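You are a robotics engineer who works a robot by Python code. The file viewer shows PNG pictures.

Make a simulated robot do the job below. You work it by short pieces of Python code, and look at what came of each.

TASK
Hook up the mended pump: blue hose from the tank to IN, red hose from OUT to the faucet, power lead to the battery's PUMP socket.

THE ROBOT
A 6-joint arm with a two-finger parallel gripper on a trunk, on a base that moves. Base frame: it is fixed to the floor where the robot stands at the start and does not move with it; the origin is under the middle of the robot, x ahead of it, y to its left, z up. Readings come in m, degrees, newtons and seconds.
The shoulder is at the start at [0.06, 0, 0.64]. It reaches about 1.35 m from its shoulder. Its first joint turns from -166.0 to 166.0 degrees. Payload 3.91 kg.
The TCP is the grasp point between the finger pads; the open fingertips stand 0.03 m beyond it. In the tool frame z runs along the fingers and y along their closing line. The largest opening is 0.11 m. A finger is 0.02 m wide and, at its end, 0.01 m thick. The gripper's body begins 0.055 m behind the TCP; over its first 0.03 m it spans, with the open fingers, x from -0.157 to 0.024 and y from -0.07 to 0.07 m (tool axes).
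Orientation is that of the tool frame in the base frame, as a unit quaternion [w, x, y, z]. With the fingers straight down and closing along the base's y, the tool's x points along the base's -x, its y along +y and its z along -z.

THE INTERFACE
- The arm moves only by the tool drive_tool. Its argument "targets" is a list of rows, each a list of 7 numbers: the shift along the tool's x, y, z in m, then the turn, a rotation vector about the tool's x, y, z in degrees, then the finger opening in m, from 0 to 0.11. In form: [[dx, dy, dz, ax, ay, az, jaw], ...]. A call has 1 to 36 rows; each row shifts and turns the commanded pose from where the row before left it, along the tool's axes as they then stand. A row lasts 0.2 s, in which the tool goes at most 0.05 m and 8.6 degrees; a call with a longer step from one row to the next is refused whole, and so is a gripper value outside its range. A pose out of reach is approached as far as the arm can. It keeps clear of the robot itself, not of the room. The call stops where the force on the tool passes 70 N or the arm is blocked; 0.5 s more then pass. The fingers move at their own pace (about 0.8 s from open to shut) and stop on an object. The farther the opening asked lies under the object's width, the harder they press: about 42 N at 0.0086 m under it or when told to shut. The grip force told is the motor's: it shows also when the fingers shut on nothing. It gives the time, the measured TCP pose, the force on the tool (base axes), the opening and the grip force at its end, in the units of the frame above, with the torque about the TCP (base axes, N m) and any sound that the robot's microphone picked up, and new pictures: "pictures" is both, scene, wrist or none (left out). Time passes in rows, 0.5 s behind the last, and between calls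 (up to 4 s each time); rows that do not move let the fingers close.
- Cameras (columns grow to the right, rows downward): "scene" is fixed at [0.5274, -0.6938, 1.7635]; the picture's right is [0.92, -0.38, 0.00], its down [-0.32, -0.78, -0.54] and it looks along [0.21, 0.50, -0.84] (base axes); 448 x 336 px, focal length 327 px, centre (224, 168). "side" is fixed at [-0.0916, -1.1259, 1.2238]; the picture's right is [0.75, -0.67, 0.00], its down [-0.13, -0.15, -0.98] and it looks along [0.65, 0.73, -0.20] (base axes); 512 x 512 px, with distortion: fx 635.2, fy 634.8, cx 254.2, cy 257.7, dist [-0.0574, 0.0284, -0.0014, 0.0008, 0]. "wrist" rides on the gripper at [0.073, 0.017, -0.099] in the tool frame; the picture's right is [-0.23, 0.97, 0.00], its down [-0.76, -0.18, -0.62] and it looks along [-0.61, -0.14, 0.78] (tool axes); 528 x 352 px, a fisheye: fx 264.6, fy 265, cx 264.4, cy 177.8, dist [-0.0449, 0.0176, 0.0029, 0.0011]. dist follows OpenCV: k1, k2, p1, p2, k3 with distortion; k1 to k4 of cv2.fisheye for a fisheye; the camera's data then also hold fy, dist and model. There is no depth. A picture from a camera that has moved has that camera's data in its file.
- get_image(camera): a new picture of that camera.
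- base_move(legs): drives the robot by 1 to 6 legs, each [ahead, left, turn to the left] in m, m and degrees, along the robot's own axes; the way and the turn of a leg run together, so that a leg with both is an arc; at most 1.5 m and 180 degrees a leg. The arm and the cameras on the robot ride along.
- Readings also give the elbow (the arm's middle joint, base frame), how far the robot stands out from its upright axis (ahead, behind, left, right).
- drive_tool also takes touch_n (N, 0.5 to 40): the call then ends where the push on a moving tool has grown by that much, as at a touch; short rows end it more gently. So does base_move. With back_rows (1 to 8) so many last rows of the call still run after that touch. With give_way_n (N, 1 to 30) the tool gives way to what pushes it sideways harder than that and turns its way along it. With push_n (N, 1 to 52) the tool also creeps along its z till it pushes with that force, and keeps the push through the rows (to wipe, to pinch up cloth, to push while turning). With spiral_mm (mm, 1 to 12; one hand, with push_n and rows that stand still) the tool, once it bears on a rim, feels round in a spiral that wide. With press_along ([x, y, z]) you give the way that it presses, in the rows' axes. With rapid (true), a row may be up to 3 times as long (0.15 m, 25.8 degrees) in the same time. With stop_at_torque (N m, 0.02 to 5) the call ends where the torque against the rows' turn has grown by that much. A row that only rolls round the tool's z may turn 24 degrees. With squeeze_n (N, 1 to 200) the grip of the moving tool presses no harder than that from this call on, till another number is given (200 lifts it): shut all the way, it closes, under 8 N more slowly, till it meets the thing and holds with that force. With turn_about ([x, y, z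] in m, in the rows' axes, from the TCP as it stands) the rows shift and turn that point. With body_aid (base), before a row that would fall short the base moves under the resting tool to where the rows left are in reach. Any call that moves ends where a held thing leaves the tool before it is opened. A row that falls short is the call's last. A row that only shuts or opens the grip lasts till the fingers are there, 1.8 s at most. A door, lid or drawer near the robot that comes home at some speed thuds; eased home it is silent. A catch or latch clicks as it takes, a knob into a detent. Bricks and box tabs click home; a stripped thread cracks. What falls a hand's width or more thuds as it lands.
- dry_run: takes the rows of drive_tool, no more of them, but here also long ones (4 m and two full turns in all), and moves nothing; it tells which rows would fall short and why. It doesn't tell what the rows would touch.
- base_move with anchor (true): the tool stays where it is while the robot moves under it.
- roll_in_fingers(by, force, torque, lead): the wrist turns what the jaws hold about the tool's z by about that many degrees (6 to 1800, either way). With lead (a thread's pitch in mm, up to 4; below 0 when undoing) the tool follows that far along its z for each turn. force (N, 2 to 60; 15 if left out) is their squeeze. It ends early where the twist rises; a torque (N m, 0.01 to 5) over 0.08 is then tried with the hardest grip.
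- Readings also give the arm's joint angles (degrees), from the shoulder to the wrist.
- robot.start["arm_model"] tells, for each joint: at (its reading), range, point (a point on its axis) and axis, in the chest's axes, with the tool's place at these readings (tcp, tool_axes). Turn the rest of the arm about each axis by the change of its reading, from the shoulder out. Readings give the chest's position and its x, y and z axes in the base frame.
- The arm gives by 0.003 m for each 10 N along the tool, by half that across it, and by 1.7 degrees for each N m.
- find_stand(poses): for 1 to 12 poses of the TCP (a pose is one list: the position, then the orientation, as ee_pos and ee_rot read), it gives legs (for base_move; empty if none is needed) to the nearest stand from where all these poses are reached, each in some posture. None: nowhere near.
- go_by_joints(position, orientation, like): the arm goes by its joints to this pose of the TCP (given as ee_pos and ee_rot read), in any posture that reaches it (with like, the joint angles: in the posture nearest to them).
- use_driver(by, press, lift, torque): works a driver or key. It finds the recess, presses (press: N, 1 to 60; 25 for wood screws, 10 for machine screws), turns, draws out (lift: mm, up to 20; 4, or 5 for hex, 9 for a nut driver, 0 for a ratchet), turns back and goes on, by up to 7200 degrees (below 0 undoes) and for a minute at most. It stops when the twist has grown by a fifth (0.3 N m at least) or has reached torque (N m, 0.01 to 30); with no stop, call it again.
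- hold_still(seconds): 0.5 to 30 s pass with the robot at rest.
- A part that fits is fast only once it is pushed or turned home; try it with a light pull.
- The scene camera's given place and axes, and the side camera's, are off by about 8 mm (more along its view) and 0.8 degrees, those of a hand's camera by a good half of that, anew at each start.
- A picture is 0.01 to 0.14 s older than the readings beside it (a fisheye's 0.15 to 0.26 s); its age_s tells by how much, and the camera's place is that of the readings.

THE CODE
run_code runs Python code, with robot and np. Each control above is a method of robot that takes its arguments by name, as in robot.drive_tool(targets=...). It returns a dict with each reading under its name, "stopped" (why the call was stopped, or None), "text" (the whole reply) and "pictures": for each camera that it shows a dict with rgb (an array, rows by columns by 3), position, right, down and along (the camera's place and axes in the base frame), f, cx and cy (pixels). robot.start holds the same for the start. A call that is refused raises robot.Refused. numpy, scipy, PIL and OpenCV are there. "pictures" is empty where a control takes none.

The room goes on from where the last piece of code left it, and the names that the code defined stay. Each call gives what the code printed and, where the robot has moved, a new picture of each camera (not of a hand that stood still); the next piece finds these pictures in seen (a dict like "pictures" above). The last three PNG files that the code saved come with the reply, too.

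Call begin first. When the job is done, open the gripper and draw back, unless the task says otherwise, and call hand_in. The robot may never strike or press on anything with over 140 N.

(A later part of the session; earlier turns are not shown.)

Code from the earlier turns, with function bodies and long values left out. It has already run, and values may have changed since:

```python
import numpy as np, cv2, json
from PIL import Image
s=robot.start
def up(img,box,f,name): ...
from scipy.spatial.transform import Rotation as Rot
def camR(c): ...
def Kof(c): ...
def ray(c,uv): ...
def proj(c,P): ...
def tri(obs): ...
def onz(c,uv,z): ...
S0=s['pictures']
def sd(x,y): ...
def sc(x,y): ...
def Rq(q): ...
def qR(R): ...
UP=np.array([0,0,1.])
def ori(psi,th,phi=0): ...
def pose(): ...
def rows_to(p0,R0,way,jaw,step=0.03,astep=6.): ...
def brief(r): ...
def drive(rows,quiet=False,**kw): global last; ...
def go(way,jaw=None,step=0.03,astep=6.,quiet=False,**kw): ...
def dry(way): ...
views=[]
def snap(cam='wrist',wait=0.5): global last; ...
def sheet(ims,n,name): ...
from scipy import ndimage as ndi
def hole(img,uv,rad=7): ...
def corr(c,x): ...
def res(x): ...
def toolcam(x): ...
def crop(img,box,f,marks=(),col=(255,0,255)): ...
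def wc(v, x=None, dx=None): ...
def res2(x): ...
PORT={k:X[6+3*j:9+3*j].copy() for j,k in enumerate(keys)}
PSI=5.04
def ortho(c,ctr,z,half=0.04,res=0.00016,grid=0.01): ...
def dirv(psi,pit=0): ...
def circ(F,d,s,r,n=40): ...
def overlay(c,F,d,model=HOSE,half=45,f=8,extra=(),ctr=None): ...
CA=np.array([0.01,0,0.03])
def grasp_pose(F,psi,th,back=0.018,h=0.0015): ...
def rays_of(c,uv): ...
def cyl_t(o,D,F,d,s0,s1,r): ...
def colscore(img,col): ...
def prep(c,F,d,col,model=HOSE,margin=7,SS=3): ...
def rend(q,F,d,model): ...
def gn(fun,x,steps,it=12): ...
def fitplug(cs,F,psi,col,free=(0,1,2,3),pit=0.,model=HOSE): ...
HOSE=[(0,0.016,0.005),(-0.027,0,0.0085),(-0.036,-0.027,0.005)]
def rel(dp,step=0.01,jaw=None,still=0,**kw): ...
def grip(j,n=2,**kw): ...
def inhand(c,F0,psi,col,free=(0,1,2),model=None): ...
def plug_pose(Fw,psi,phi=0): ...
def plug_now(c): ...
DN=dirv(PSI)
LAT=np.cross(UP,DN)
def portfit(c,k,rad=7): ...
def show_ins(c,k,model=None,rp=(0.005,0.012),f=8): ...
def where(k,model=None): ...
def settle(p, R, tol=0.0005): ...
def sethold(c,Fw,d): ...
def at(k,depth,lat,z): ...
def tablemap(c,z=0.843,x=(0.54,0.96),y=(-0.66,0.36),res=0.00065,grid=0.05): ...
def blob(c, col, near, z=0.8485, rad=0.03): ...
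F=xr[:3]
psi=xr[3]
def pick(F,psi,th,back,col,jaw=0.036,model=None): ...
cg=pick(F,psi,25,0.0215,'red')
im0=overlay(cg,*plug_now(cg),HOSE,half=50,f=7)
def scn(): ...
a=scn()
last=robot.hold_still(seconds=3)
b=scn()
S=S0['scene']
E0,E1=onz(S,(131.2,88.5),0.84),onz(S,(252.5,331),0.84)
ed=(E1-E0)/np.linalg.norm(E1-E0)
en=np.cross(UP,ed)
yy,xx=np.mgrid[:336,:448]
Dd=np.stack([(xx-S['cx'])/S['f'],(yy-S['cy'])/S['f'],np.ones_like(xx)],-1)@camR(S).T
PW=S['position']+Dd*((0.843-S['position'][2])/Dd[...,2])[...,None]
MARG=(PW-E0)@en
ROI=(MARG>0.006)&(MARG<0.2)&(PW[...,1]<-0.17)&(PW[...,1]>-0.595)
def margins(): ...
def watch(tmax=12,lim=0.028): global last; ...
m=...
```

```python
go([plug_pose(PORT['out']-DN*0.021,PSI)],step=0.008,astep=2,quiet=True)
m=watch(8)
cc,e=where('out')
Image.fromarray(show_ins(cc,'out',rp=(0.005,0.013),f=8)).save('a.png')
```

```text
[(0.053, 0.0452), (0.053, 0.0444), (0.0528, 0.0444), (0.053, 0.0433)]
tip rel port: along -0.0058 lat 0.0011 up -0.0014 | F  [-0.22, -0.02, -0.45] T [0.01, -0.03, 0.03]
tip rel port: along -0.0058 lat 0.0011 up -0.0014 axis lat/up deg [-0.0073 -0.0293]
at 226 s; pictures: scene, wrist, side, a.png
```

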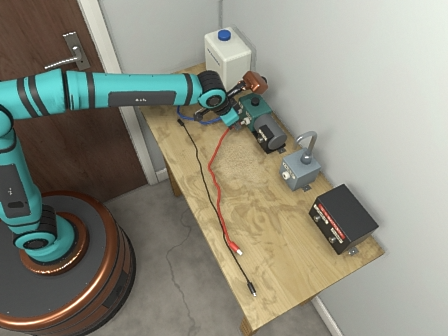

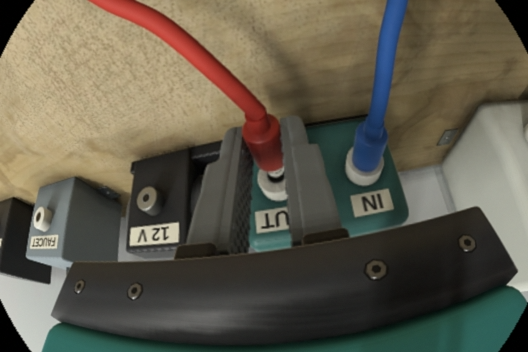

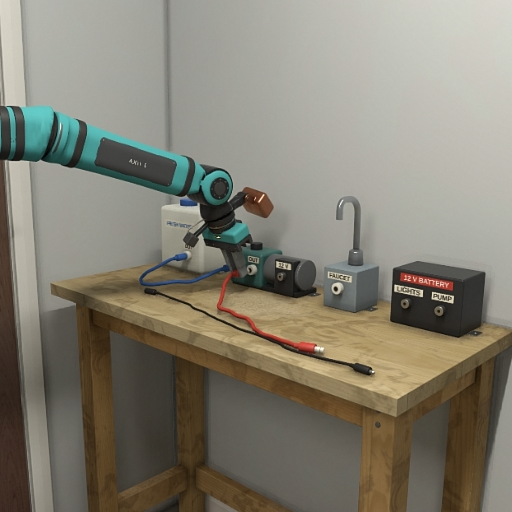

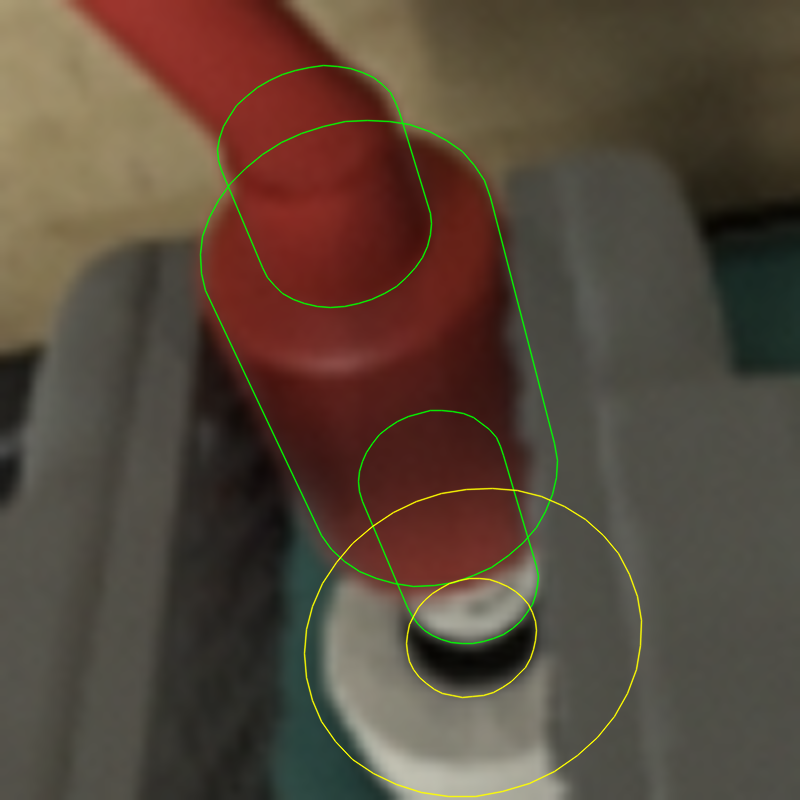

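```python
rel(DN*0.002-LAT*0.0011+UP*0.0012,quiet=True)
cc,e=where('out')
r=rel(DN*0.016,step=0.001,touch_n=9,quiet=True)
cc,e=where('out'); im1=show_ins(cc,'out',rp=(0.005,0.013),f=7)
if e@DN>0.007:
    r=rel(DN*(0.0215-e@DN),step=0.001,touch_n=28)
    cc,e=where('out')
    if 'heard' in r['text']:
        fx=-np.array(last['ft_force'])@DN
        rel(-DN*(fx+6)*0.00031,step=0.003,still=2,quiet=True)
        cc,e=where('out')
sheet([im1,show_ins(cc,'out',rp=(0.005,0.013),f=7)],2,'a.png'); print(margins())
```

```text
tip rel port: along -0.0035 lat -0.0012 up -0.0002 | F  [0.12, 0.33, -0.63] T [-0.03, -0.04, 0.06]
tip rel port: along 0.0091 lat -0.0001 up -0.0011 | F  [-7.89, 0.46, -2.46] T [-0.02, 0.26, 0.13]
tip rel port: along 0.0091 lat -0.0001 up -0.0011 axis lat/up deg [ 0.0865 -0.6445]
t 239.2 p [0.8548, -0.0262, 0.9121] F [-8.7, -0.1, -1.6] T [-0.02, 0.23, 0.03] w 0.0162 g 41.7 stop stopped in row 13: the force on the tool changed by as much as was asked; the commanded pose now lies on the row's line, as far along as the tool got
   >> joints allow a turn about the tool's z of: [180.0, -160.0]
   >> heard: snap
   >> stopped in row 13: the force on the tool changed by as much as was asked; the commanded pose now lies on the row's line, as far along as the tool got
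tip rel port: along 0.0140 lat -0.0000 up 0.0005 | F  [-7.06, 0.71, -2.92] T [0.08, 0.23, 0.11]
tip rel port: along 0.0136 lat -0.0003 up -0.0001 | F  [9.59, 2.46, -2.2] T [0.07, -0.15, 0.12]
tip rel port: along 0.0136 lat -0.0003 up -0.0001 axis lat/up deg [-0.0886  0.2644]
(0.0478, 0.0323)
at 241 s; pictures: scene, wrist, side, a.png
```

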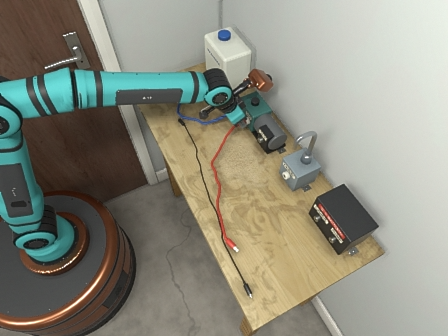

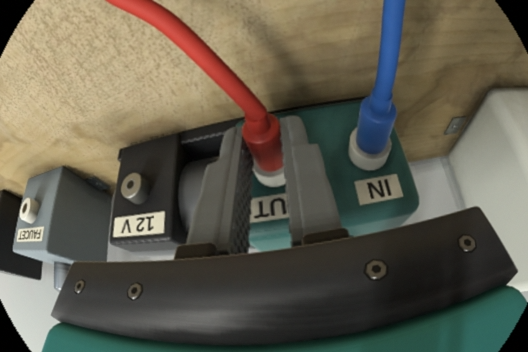

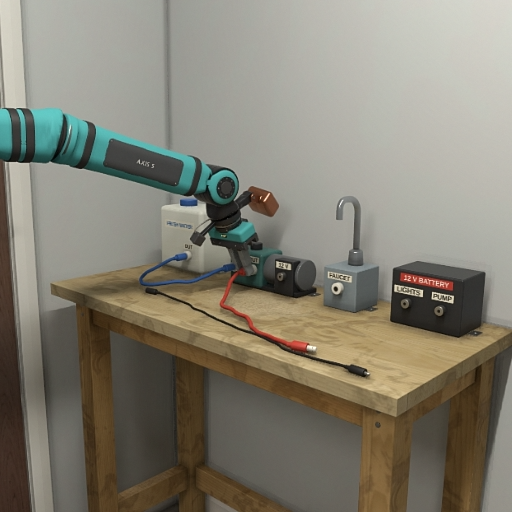

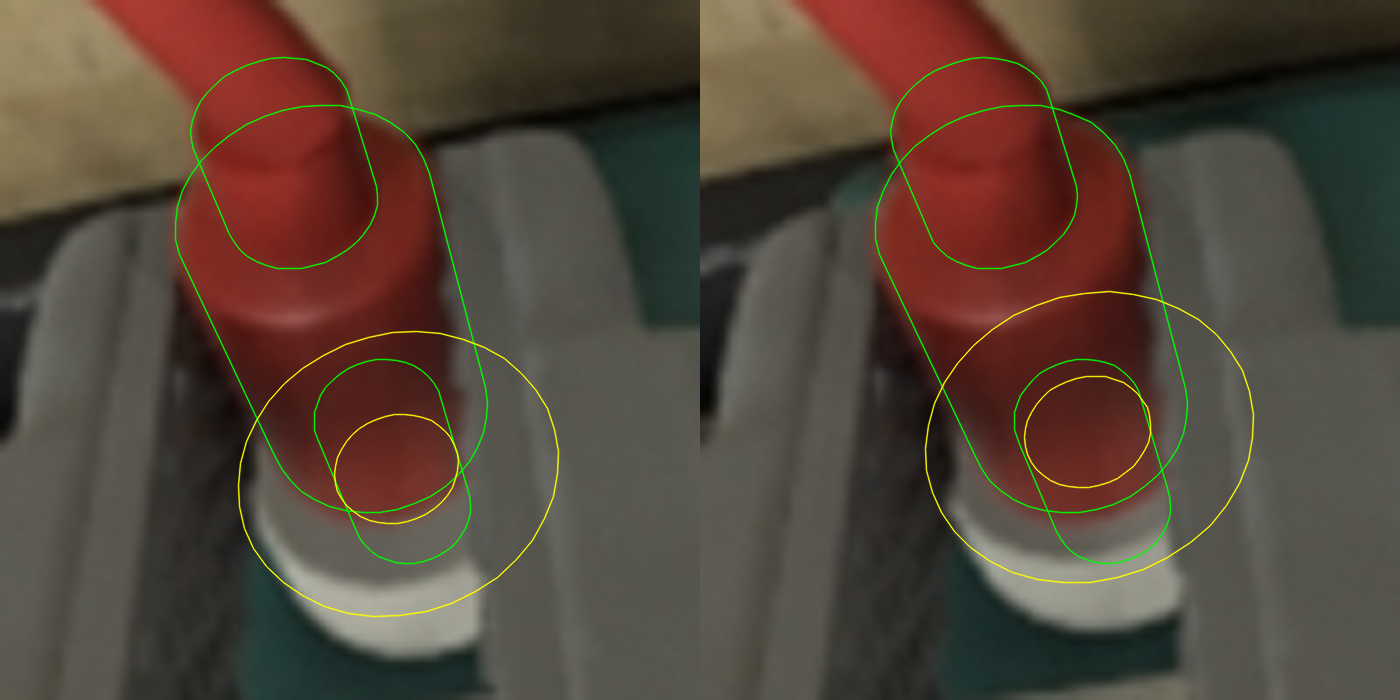

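```python
rel(DN*0.003,quiet=True)
grip(0.034,2,quiet=True)
p,R=pose()
go([(p-DN*0.008+UP*0.03,R),(p-DN*0.05+UP*0.07,R),((0.72,-0.25,0.99),ori(-50,5)),((0.665,-0.41,0.935),ori(-90,0))],step=0.04,astep=8,jaw=0.034,quiet=True)
grip(0.07,1,quiet=True)
c1=wc(snap()); print(margins())
ctr=blob(c1,'red',np.array([0.665,-0.42,0.8485]),rad=0.05); print(ctr)
xr,cost=fitplug([c1],ctr+dirv(-78)*0.013,-78,'red',free=(0,1,3),model=HOSE); print(xr,cost)
sheet([ortho(c1,ctr[:2],0.845,half=0.07,res=0.0002,grid=0.02),overlay(c1,xr[:3],dirv(xr[3]),HOSE,half=50,f=7)],2,'a.png')
```

```text
(0.0488, 0.008)
[ 0.6655 -0.398   0.8485]
[  0.6706  -0.4118   0.8485 -69.755    0.       0.0085  -0.027 ] 18.972423605883986
at 248 s; pictures: scene, wrist, side, a.png
```

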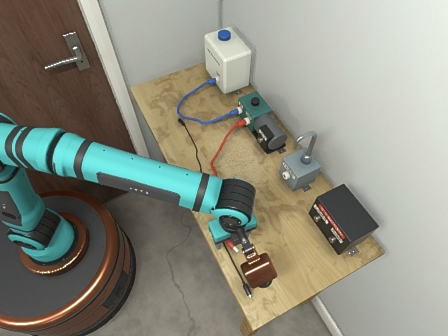

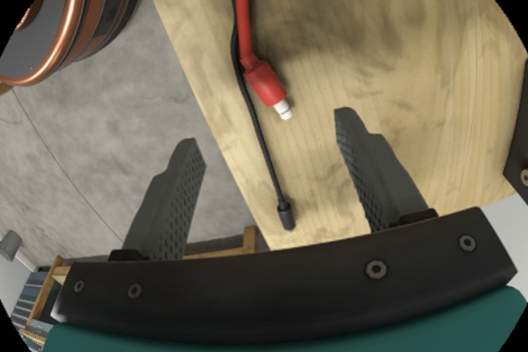

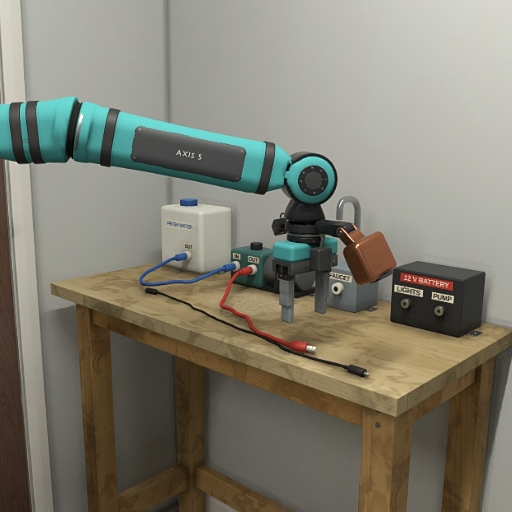

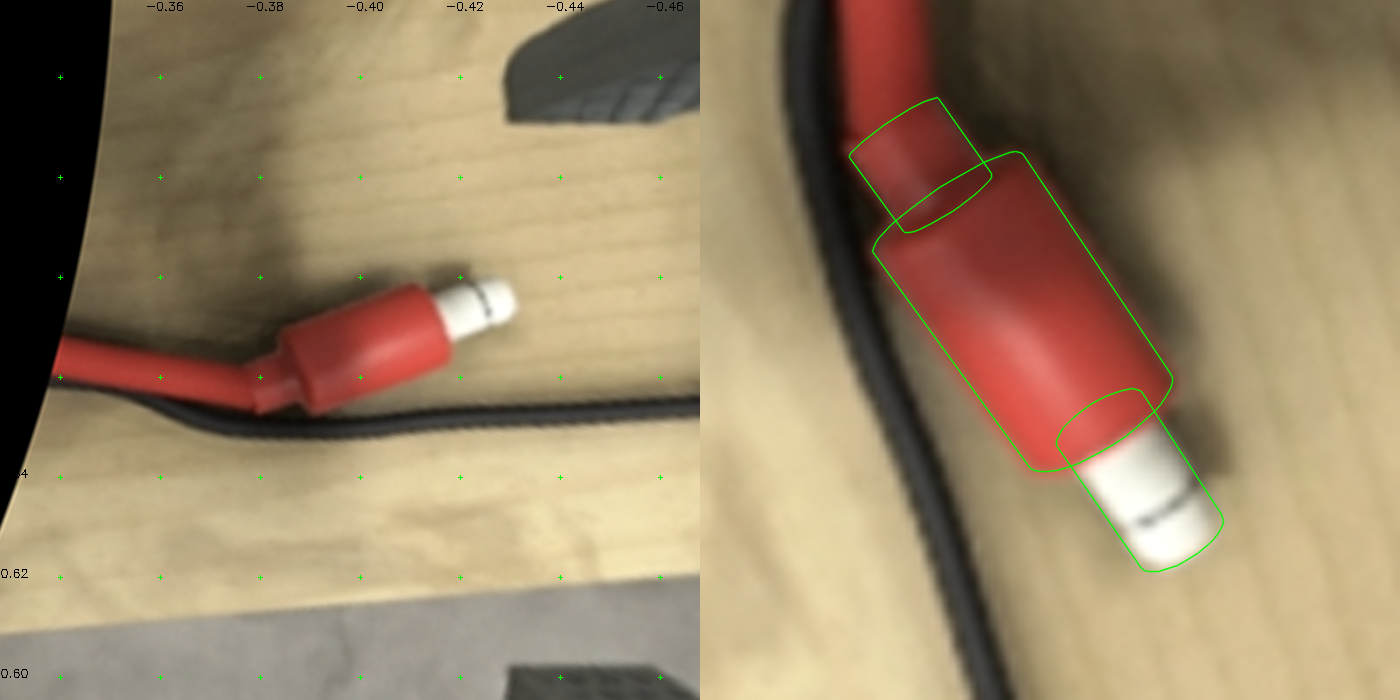

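```python
F=xr[:3].copy(); psi=xr[3]
p,R=grasp_pose(F,psi,25,back=0.019,h=0.03)
go([(p,R)],jaw=0.044,step=0.02,quiet=True)
c2=wc(snap())
xr,cost=fitplug([c1,c2],F,psi,'red',free=(0,1,2,3,4),model=HOSE); print(xr,cost)
xr,cost=fitplug([c2],F,psi,'red',free=(0,1,3),model=HOSE); print(xr,cost)
im1=overlay(c2,xr[:3],dirv(xr[3]),HOSE,half=50,f=7)
F=xr[:3].copy(); psi=xr[3]; nrm=np.cross(UP,dirv(psi))
p,R=grasp_pose(F+nrm*0.002,psi,25,back=0.0185,h=0.0062)
go([(p+UP*0.004,R)],step=0.012,quiet=True)
c,e=settle(p,R); print(e)
c=wc(snap()); print('corner',c['pt']+c['Rt']@CA)
grip(0.024,1,quiet=True); grip(0.0,3)
c=wc(snap(wait=0))
sheet([im1,overlay(c,F,dirv(psi),HOSE,half=50,f=7)],2,'a.png')
if 0.015<last['width']<0.018:
    p2,R2=grasp_pose(F+DN*0.06+LAT*0.005,psi,25,back=0.0185,h=0.009)
    go([(p+DN*0.015+UP*0.002,R),(p2,R2)],step=0.01)
```

```text
[  0.6707  -0.4117   0.8483 -70.2621   0.5388   0.0085  -0.027 ] 52.0885816080269
[  0.6707  -0.4111   0.8485 -70.296    0.       0.0085  -0.027 ] 19.313818598139267
[ 0.0002  0.0022 -0.0034]
corner [ 0.666  -0.3929  0.8469]
t 254.8 p [0.665, -0.3895, 0.8782] F [0.1, 0.4, -0.6] T [0.02, 0.02, -0.01] w 0.0166 g 42.0 stop None
   >> mean force: [0.19, 0.1, -0.03]
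   >> joints allow a turn about the tool's z of: [120.0, -220.0]
t 256.7 p [0.7211, -0.3789, 0.881] F [-0.4, 0.0, -0.7] T [-0.01, -0.02, 0.01] w 0.0166 g 41.9 stop None
   >> joints allow a turn about the tool's z of: [110.0, -220.0]
at 257 s; pictures: scene, wrist, side, a.png
```

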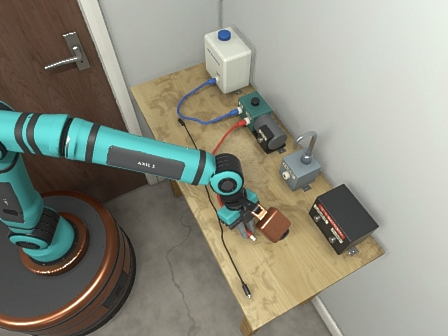

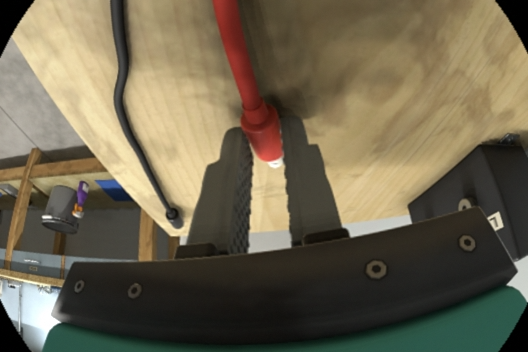

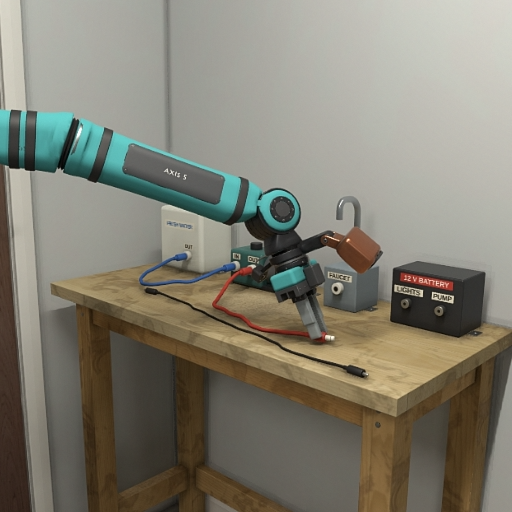

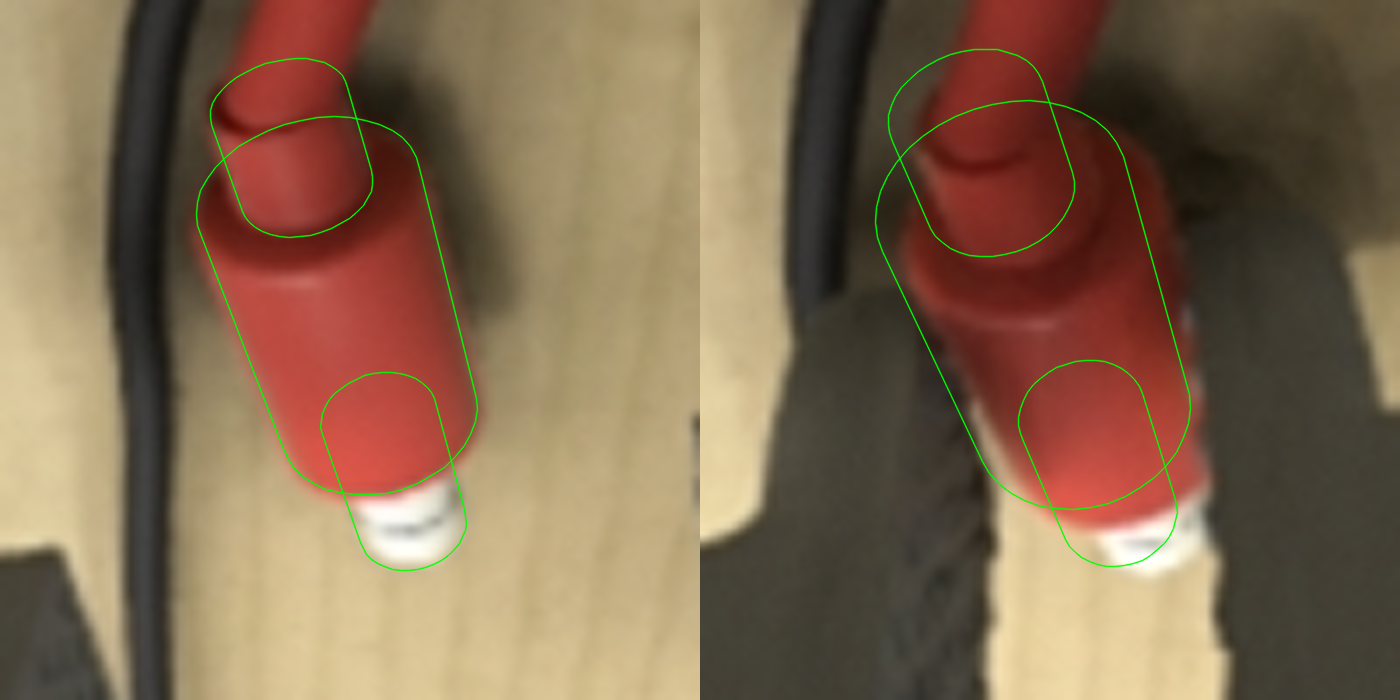

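```python
r=rel(-UP*0.007,step=0.0008,touch_n=2.5,quiet=True)
grip(0.024,2,quiet=True)
c=wc(snap()); A=c['pt']+c['Rt']@CA; print('corner',A)
r=rel(-UP*(A[2]-0.839),step=0.0008,touch_n=2.5,quiet=True)
rel(UP*0.001,quiet=True)
c_open=wc(snap()); A=c_open['pt']+c_open['Rt']@CA; print('corner',A)
grip(0.0,3)
cg=wc(snap()); A=cg['pt']+cg['Rt']@CA; print('corner',A)
psi=np.degrees(np.arctan2(-cg['Rt'][1,0],-cg['Rt'][0,0]))
F0=A+dirv(psi)*0.021; F0[2]=0.8485
xo,cost=fitplug([c_open],F0,psi,'red',free=(0,1,3),model=HOSE); print(xo,cost,(xo[:3]-A)@dirv(psi))
xg,cost=fitplug([cg],F0,psi,'red',free=(0,1),model=HOSE); print(xg,cost,(xg[:3]-A)@dirv(psi))
sheet([overlay(c_open,xo[:3],dirv(xo[3]),HOSE,half=50,f=7),overlay(cg,xg[:3],dirv(psi),HOSE,half=50,f=7)],2,'a.png')
sethold(cg,xg[:3],dirv(psi))
p0,R0=np.array(s['ee_pos']),Rq(s['ee_rot'])
for a,b in [((935,312),(692,325)),((972,490),(765,365)),((885,548),(675,410)),((862,355),(610,362)),((690,905),(380,810)),((712,476),(380,640))]:
    P,e=tri([(S0['side'],(130+a[0]/6-.5,60+a[1]/6-.5)),(S0['scene'],(120+b[0]/7-.5,120+b[1]/7-.5))]); print(R0.T@(P-p0),e)
print('far top',R0.T@(onz(S0['scene'],(120+622/7,120+140/7),p0[2]+0.118)-p0))
sp=np.array([[0.9065,-0.273,1.037],[0.9065,-0.273,1.06],[0.93,-0.271,1.081],[0.955,-0.269,1.06],[0.955,-0.269,0.97]])
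sheet([crop(views[i]['rgb'],(0,100,250,352),3,proj(wc(views[i]),sp),(255,0,0)) for i in (2,6)],2,'b.png')
```

```text
t 258.7 p [0.7223, -0.3806, 0.877] F [-0.2, -0.2, -0.5] T [-0.01, 0.02, 0.02] w 0.0166 g 42.4 stop stopped in row 7: the force on the tool changed by as much as was asked; the commanded pose now lies on the row's line, as far along as the tool got
   >> joints allow a turn about the tool's z of: [110.0, -220.0]
   >> stopped in row 7: the force on the tool changed by as much as was asked; the commanded pose now lies on the row's line, as far along as the tool got
corner [ 0.7228 -0.3825  0.8463]
t 262.6 p [0.7223, -0.3801, 0.8708] F [0.2, -0.4, -0.4] T [0.01, -0.01, 0.02] w 0.0238 g 0.1 stop stopped in row 10: the force on the tool changed by as much as was asked; the commanded pose now lies on the row's line, as far along as the tool got
   >> joints allow a turn about the tool's z of: [110.0, -220.0]
   >> stopped in row 10: the force on the tool changed by as much as was asked; the commanded pose now lies on the row's line, as far along as the tool got
corner [ 0.7237 -0.3834  0.8401]
t 264.4 p [0.7225, -0.3795, 0.8734] F [-0.5, -0.5, -1.0] T [0.0, -0.02, 0.03] w 0.0161 g 42.5 stop None
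   >> mean force: [-0.29, -0.3, -0.11]
   >> joints allow a turn about the tool's z of: [110.0, -220.0]
corner [ 0.7238 -0.3832  0.8414]
[  0.728   -0.4045   0.8485 -72.7372   0.       0.0085  -0.027 ] 20.21269939983562 0.02148331898182016
[  0.7313  -0.4047   0.8485 -70.1328   0.       0.0085  -0.027 ] 86.69579841161334 0.022876527119149902
in hand [-0.0137 -0.0002  0.0332] [-0.9064  0.0002  0.4225]
[-0.1281 -0.0272 -0.1194] [0.0017, 0.0017]
[-0.1531 -0.0186 -0.0717] [0.0026, 0.0026]
[-0.126  -0.0133 -0.0559] [0.0034, 0.0034]
[-0.1056 -0.0228 -0.1078] [0.0018, 0.0018]
[-0.0087 -0.0652  0.0273] [0.0019, 0.0019]
[-0.0217 -0.0611 -0.0767] [0.0039, 0.0039]
far top [-0.1349  0.036  -0.1185]
at 265 s; pictures: scene, wrist, side, a.png, b.png
```

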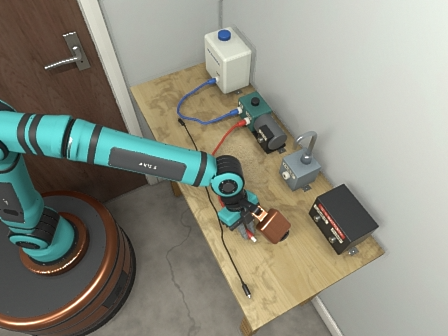

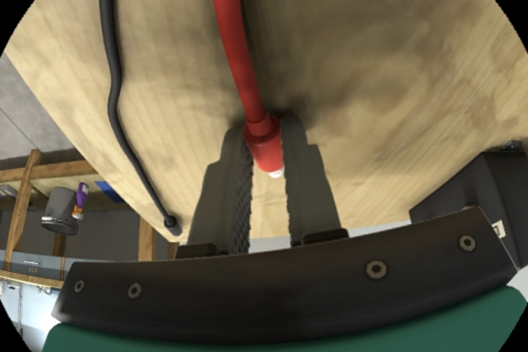

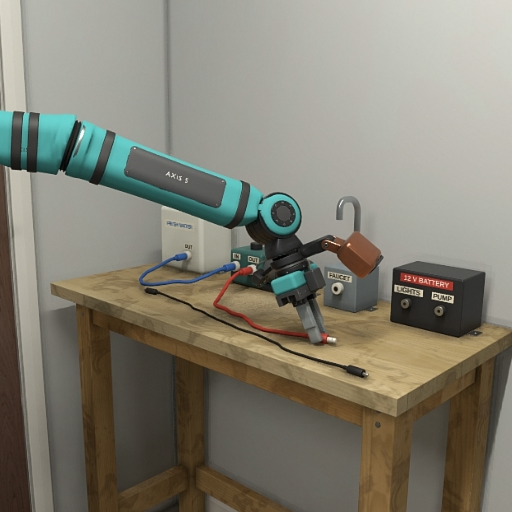

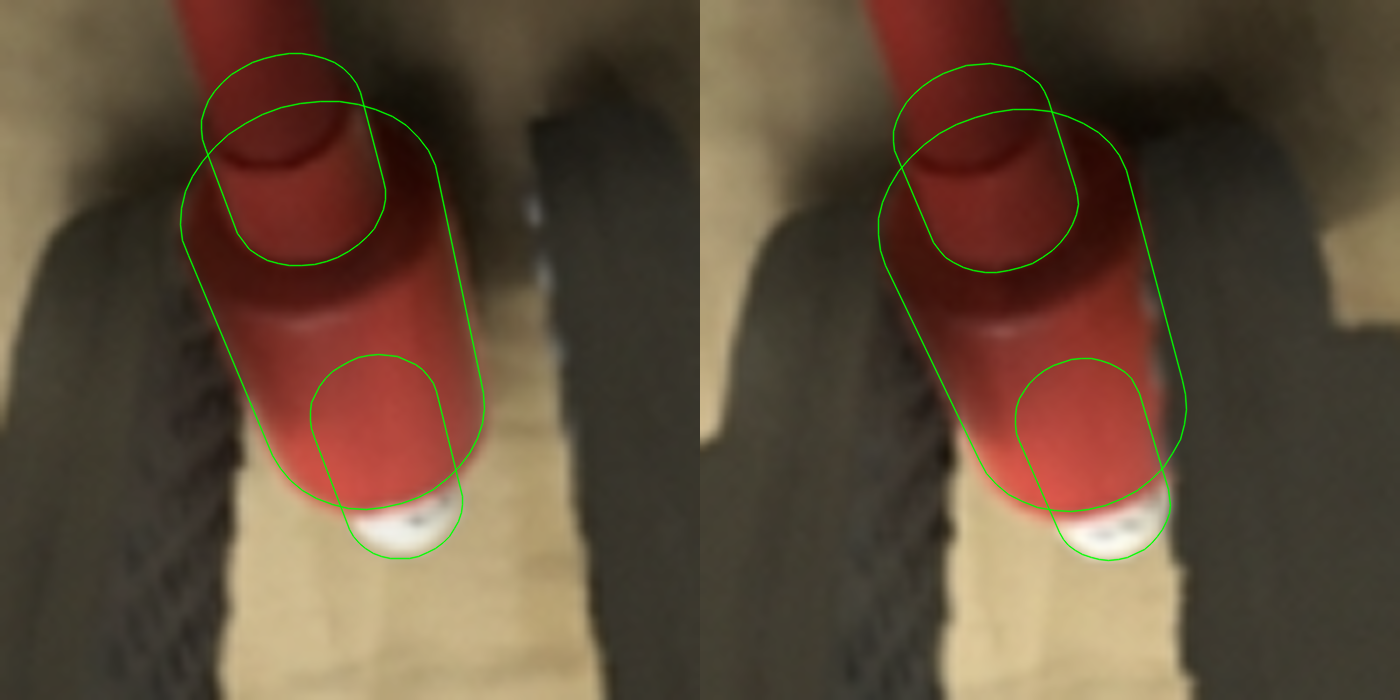

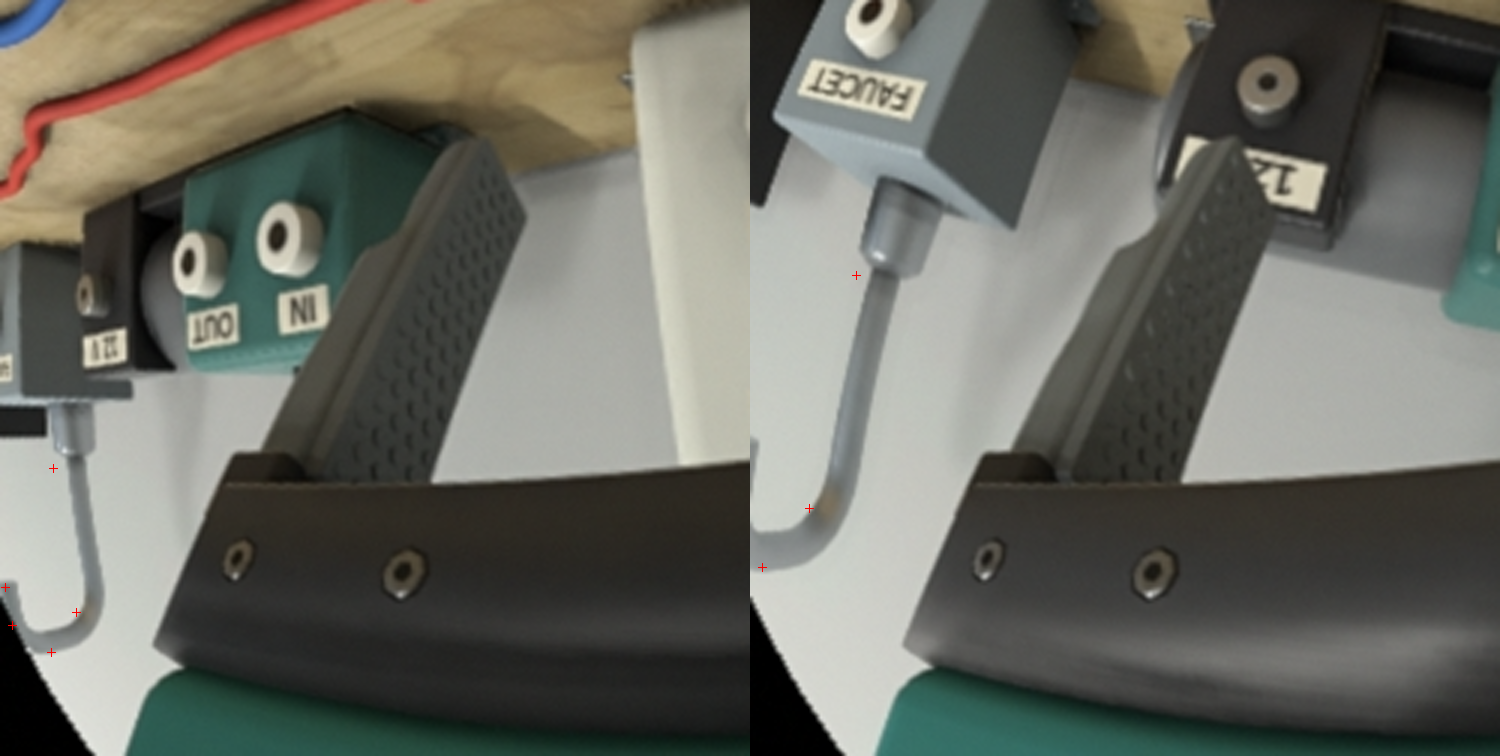

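```python
HAND={'body':((-.028,.028),(-.07,.07),(-.115,-.055)),'wrist':((-.055,.055),(-.06,.06),(-.26,-.15)),'flange':((-.038,.038),(-.038,.038),(-.15,-.115)),'bracket':((-.125,-.03),(-.02,.025),(-.15,-.11)),
'copper':((-.157,-.10),(-.035,.045),(-.125,-.055)),'cam':((.055,.105),(0,.04),(-.135,-.09))}
def boxpts(c0,dlen,llen,z0,z1,n=8):
    a,b,c_=np.meshgrid(np.linspace(0,dlen,n),np.linspace(0,llen,n),np.linspace(z0,z1,n)); 
    return np.array([c0[0],c0[1],0])+a.reshape(-1,1)*DN+b.reshape(-1,1)*LAT+c_.reshape(-1,1)*UP
t=np.linspace(0,np.pi,12)
spt=np.r_[[[0.9065,-0.273,z] for z in np.linspace(1.03,1.055,4)],np.c_[0.937-0.031*np.cos(t),-0.2705-0.0025*np.cos(t),1.055+0.03*np.sin(t)],[[0.968,-0.268,z] for z in np.linspace(0.94,1.055,12)]]
OBS={'spout':(spt,0.007),'fbox':(boxpts((0.92,-0.315),0.09,0.085,0.84,0.935),0),'bat':(boxpts((0.94,-0.545),0.10,0.15,0.84,0.953,12),0),'pump':(boxpts((0.905,-0.16),0.09,0.22,0.84,0.945,12),0),
'tank':(boxpts((0.88,0.158),0.11,0.165,0.84,1.02,12),0),'wall':(boxpts((1.075,-0.7),0.01,1.1,0.84,1.4,40),0)}
def clear(p,R):
    out={}
    for k,(P,r) in OBS.items():
        q=(P-p)@R; best=(9,'')
        for h,b in HAND.items():
            b=np.array(b); d=np.linalg.norm(np.maximum(np.maximum(b[:,0]-q,q-b[:,1]),0),axis=1).min()-r
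            best=min(best,(round(float(d),3),h))
        if best[0]<0.04: out[k]=best
    return out
way=[plug_pose((0.738,-0.405,0.872),-68),plug_pose((0.80,-0.375,0.89),-35,15),plug_pose((0.84,-0.31,0.89),-8,30),plug_pose(PORT['fauc']-DN*0.035,PSI,31)]
for w in way+[plug_pose(PORT['fauc'],PSI,31)]: print(clear(*w))
dry(way+[plug_pose(PORT['fauc'],PSI,31)])
go(way,step=0.012,astep=4)
cc,e=where('fauc'); print(last['joint angles'])
Image.fromarray(show_ins(cc,'fauc',rp=(0.005,0.012),f=8)).save('a.png')
```

```text
{}
{}
{}
{'spout': (0.021, 'copper'), 'bat': (0.037, 'copper')}
{'spout': (0.019, 'copper'), 'bat': (0.037, 'copper')}
every row is in reach
t 270.3 p [0.8427, -0.2922, 0.908] F [-0.4, -0.3, -0.4] T [-0.03, -0.01, -0.01] w 0.0161 g 41.7 stop None
   >> joints allow a turn about the tool's z of: [210.0, -130.0]
tip rel port: along -0.0195 lat -0.0011 up -0.0006 | F  [-0.42, -0.56, -0.29] T [-0.04, 0.05, -0.03]
[29.3, 21.7, 0.0, 83.9, 41.0, 72.7, -39.5]
tip rel port: along -0.0195 lat -0.0011 up -0.0006 axis lat/up deg [-0.1018  0.3255]
at 271 s; pictures: scene, wrist, side, a.png
```

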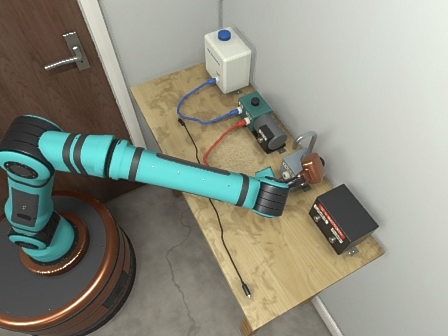

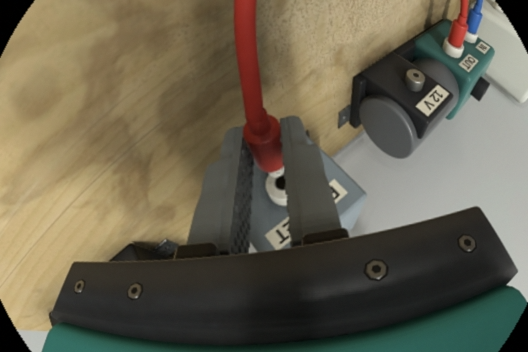

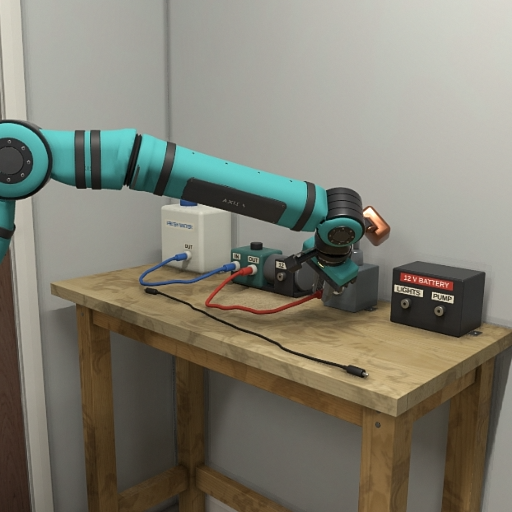

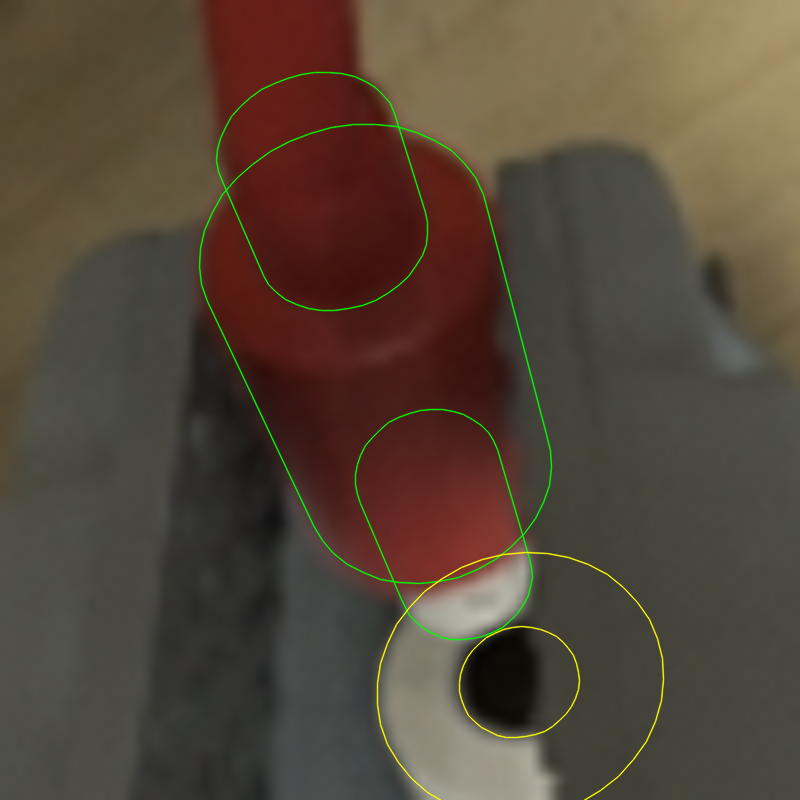

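```python
rel(DN*0.015+LAT*0.0009+UP*0.0006,step=0.003,quiet=True,touch_n=5)
cc,e=where('fauc'); im0=show_ins(cc,'fauc',rp=(0.005,0.012),f=5)
rel(-LAT*e[1]*0.6-UP*e[2]*0.6,quiet=True)
r=rel(DN*0.016,step=0.001,touch_n=9,quiet=True)
cc,e=where('fauc'); im1=show_ins(cc,'fauc',rp=(0.005,0.012),f=5)
if e@DN>0.007:
    r=rel(DN*(0.0215-e@DN),step=0.001,touch_n=28)
    cc,e=where('fauc')
    if 'heard' in r['text']:
        fx=-np.array(last['ft_force'])@DN
        rel(-DN*(fx+6)*0.00028,step=0.003,still=2,quiet=True)
        cc,e=where('fauc')
sheet([im0,im1,show_ins(cc,'fauc',rp=(0.005,0.012),f=5)],3,'a.png')
```

```text
tip rel port: along -0.0043 lat 0.0007 up -0.0007 | F  [-0.71, 0.15, -0.67] T [-0.03, -0.03, -0.01]
tip rel port: along -0.0043 lat 0.0007 up -0.0007 axis lat/up deg [-0.0931  0.2616]
tip rel port: along 0.0091 lat 0.0012 up 0.0005 | F  [-8.23, -1.96, -2.15] T [-0.12, 0.2, 0.08]
tip rel port: along 0.0091 lat 0.0012 up 0.0005 axis lat/up deg [ 0.0111 -0.2775]
t 280.8 p [0.8777, -0.2876, 0.9087] F [-7.8, -2.4, -0.2] T [-0.01, 0.11, 0.01] w 0.0161 g 41.4 stop stopped in row 13: the force on the tool changed by as much as was asked; the commanded pose now lies on the row's line, as far along as the tool got
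   >> joints allow a turn about the tool's z of: [210.0, -130.0]
   >> heard: snap
   >> stopped in row 13: the force on the tool changed by as much as was asked; the commanded pose now lies on the row's line, as far along as the tool got
tip rel port: along 0.0153 lat 0.0003 up 0.0005 | F  [-5.53, -1.46, -1.47] T [-0.02, 0.1, 0.09]
tip rel port: along 0.0156 lat 0.0002 up 0.0005 | F  [6.75, -1.98, -1.82] T [-0.09, -0.14, -0.17]
tip rel port: along 0.0156 lat 0.0002 up 0.0005 axis lat/up deg [-0.2239  0.1493]
at 283 s; pictures: scene, wrist, side, a.png
```

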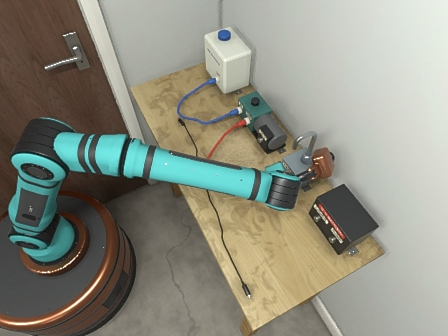

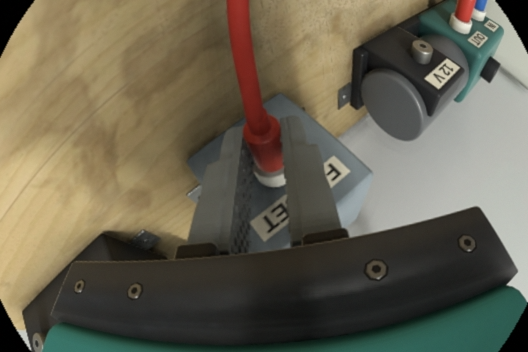

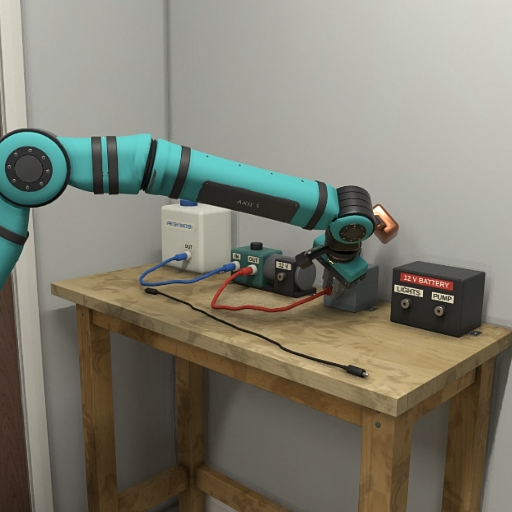

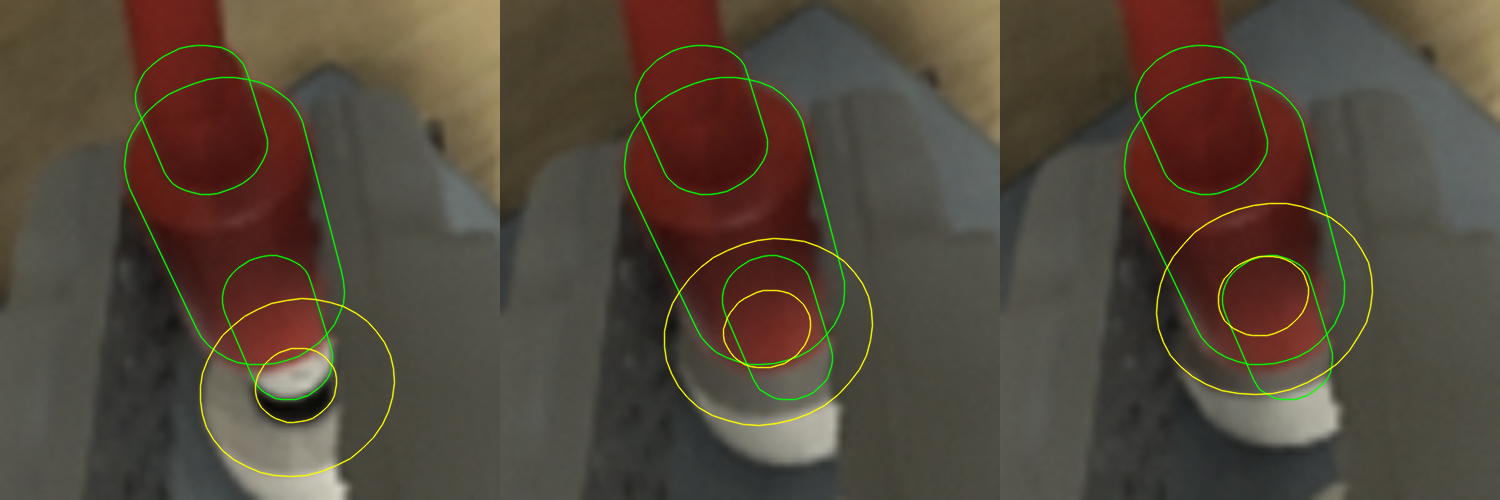

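```python
rel(DN*0.002,quiet=True)
grip(0.036,2,quiet=True)
p,R=pose()
w=[(p-R[:,2]*0.03-DN*0.005,R),(p-R[:,2]*0.05-DN*0.08+UP*0.02,R),((0.70,-0.2,0.99),ori(30,10)),((0.68,-0.10,0.99),ori(PSI,-10))]
for k in w: print(clear(*k))
go(w,step=0.025,astep=6,jaw=0.036,quiet=True)
grip(0.11,2,quiet=True)
cm=wc(snap())
go([((0.665,0.03,0.945),ori(90,0))],step=0.03,astep=7,jaw=0.07,quiet=True)
c1=wc(snap())
Image.fromarray(tablemap(cm)).save('a.png')
Image.fromarray(ortho(c1,(0.67,0.04),0.846,half=0.07,res=0.00016,grid=0.01)).save('b.png')
```

```text
{'spout': (0.032, 'copper')}
{}
{}
{}
at 294 s; pictures: scene, wrist, side, a.png, b.png
```

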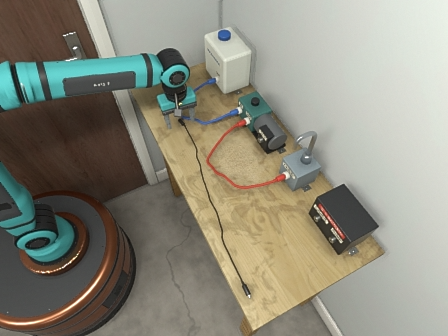

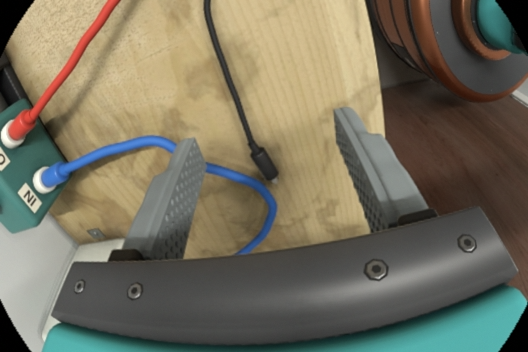

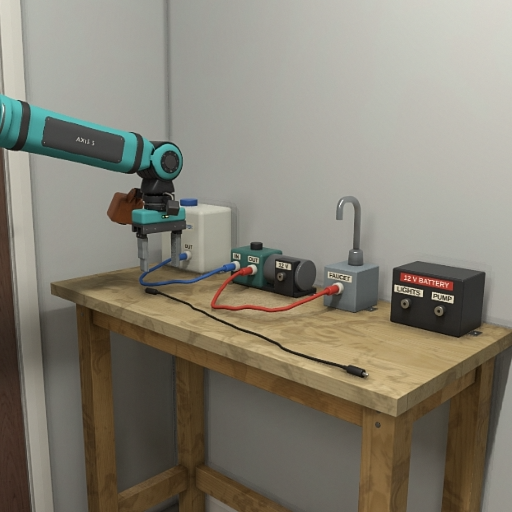

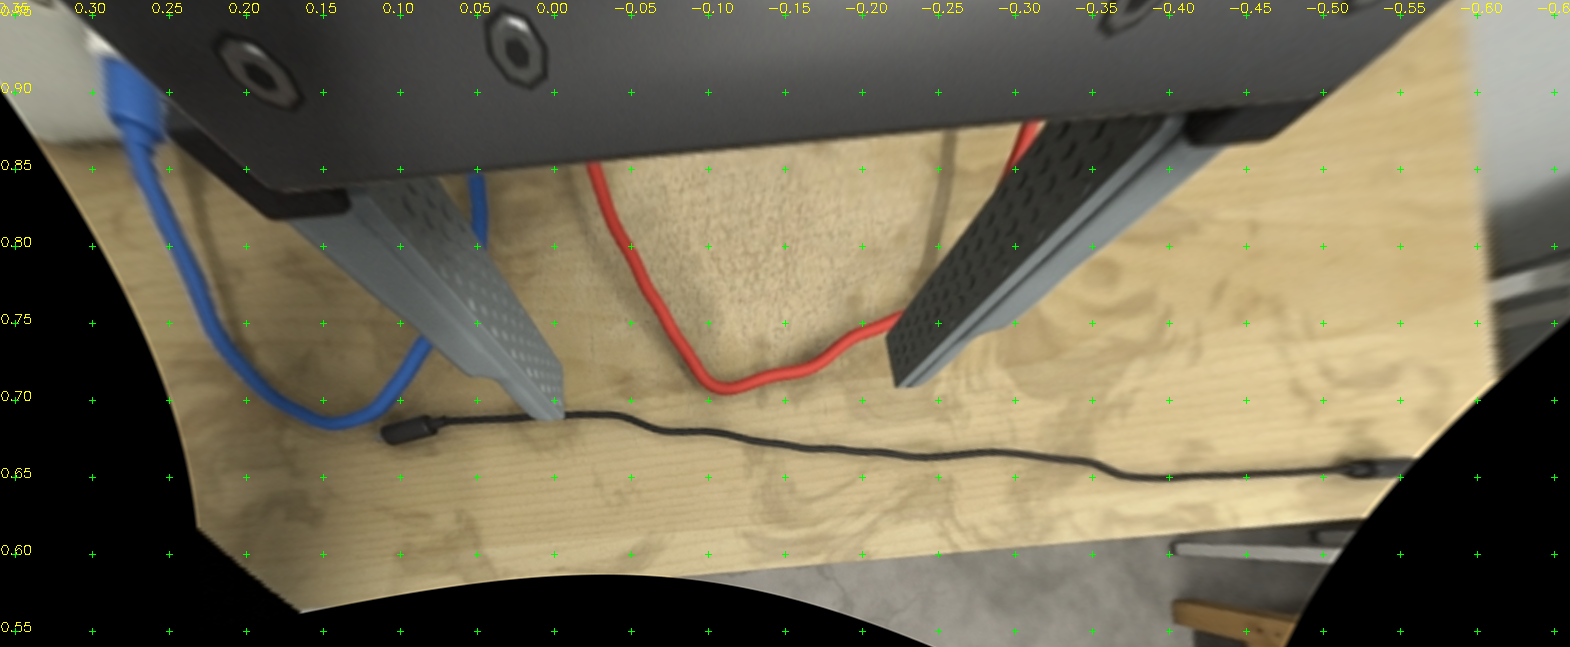

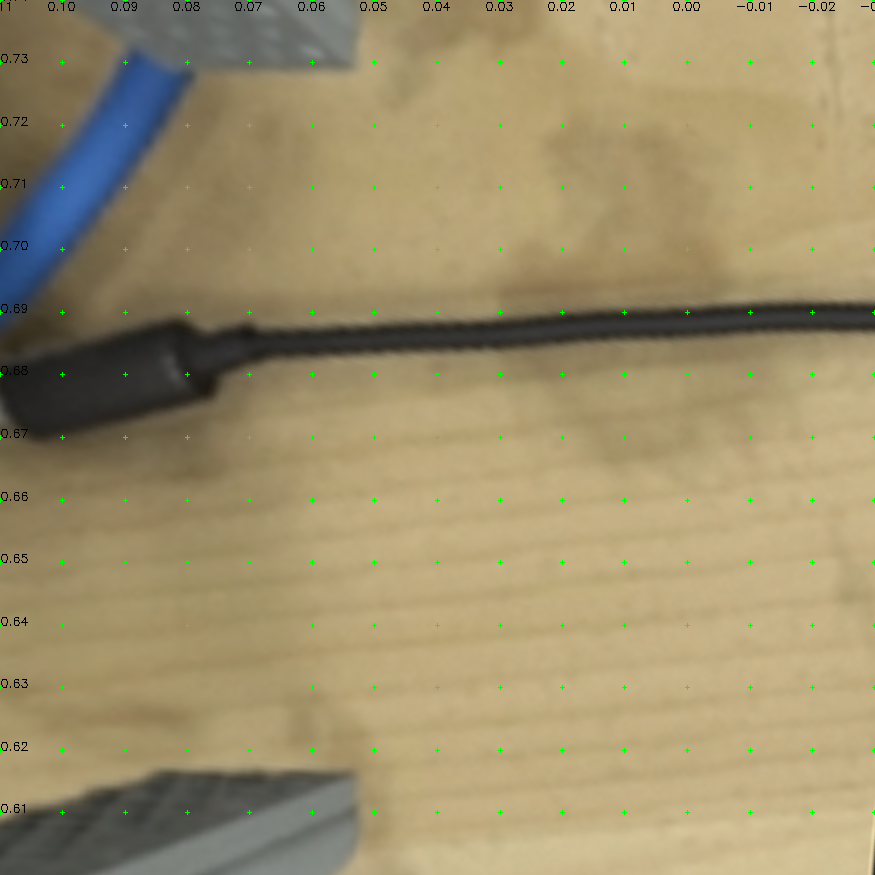

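```python
cleft=c1
go([((0.66,-0.15,1.02),ori(30,0)),((0.67,-0.45,1.0),ori(-10,0)),((0.665,-0.53,0.93),ori(-10,5))],step=0.04,astep=8,jaw=0.09,quiet=True)
ca=wc(snap())
go([((0.655,-0.53,0.925),ori(-86,-5))],step=0.04,astep=8,jaw=0.07,quiet=True)
cb=wc(snap())
sheet([ortho(k,(0.655,-0.54),0.8462,half=0.04,res=0.00012,grid=0.01) for k in (ca,cb)],2,'a.png')
```

```text
at 303 s; pictures: scene, wrist, side, a.png
```

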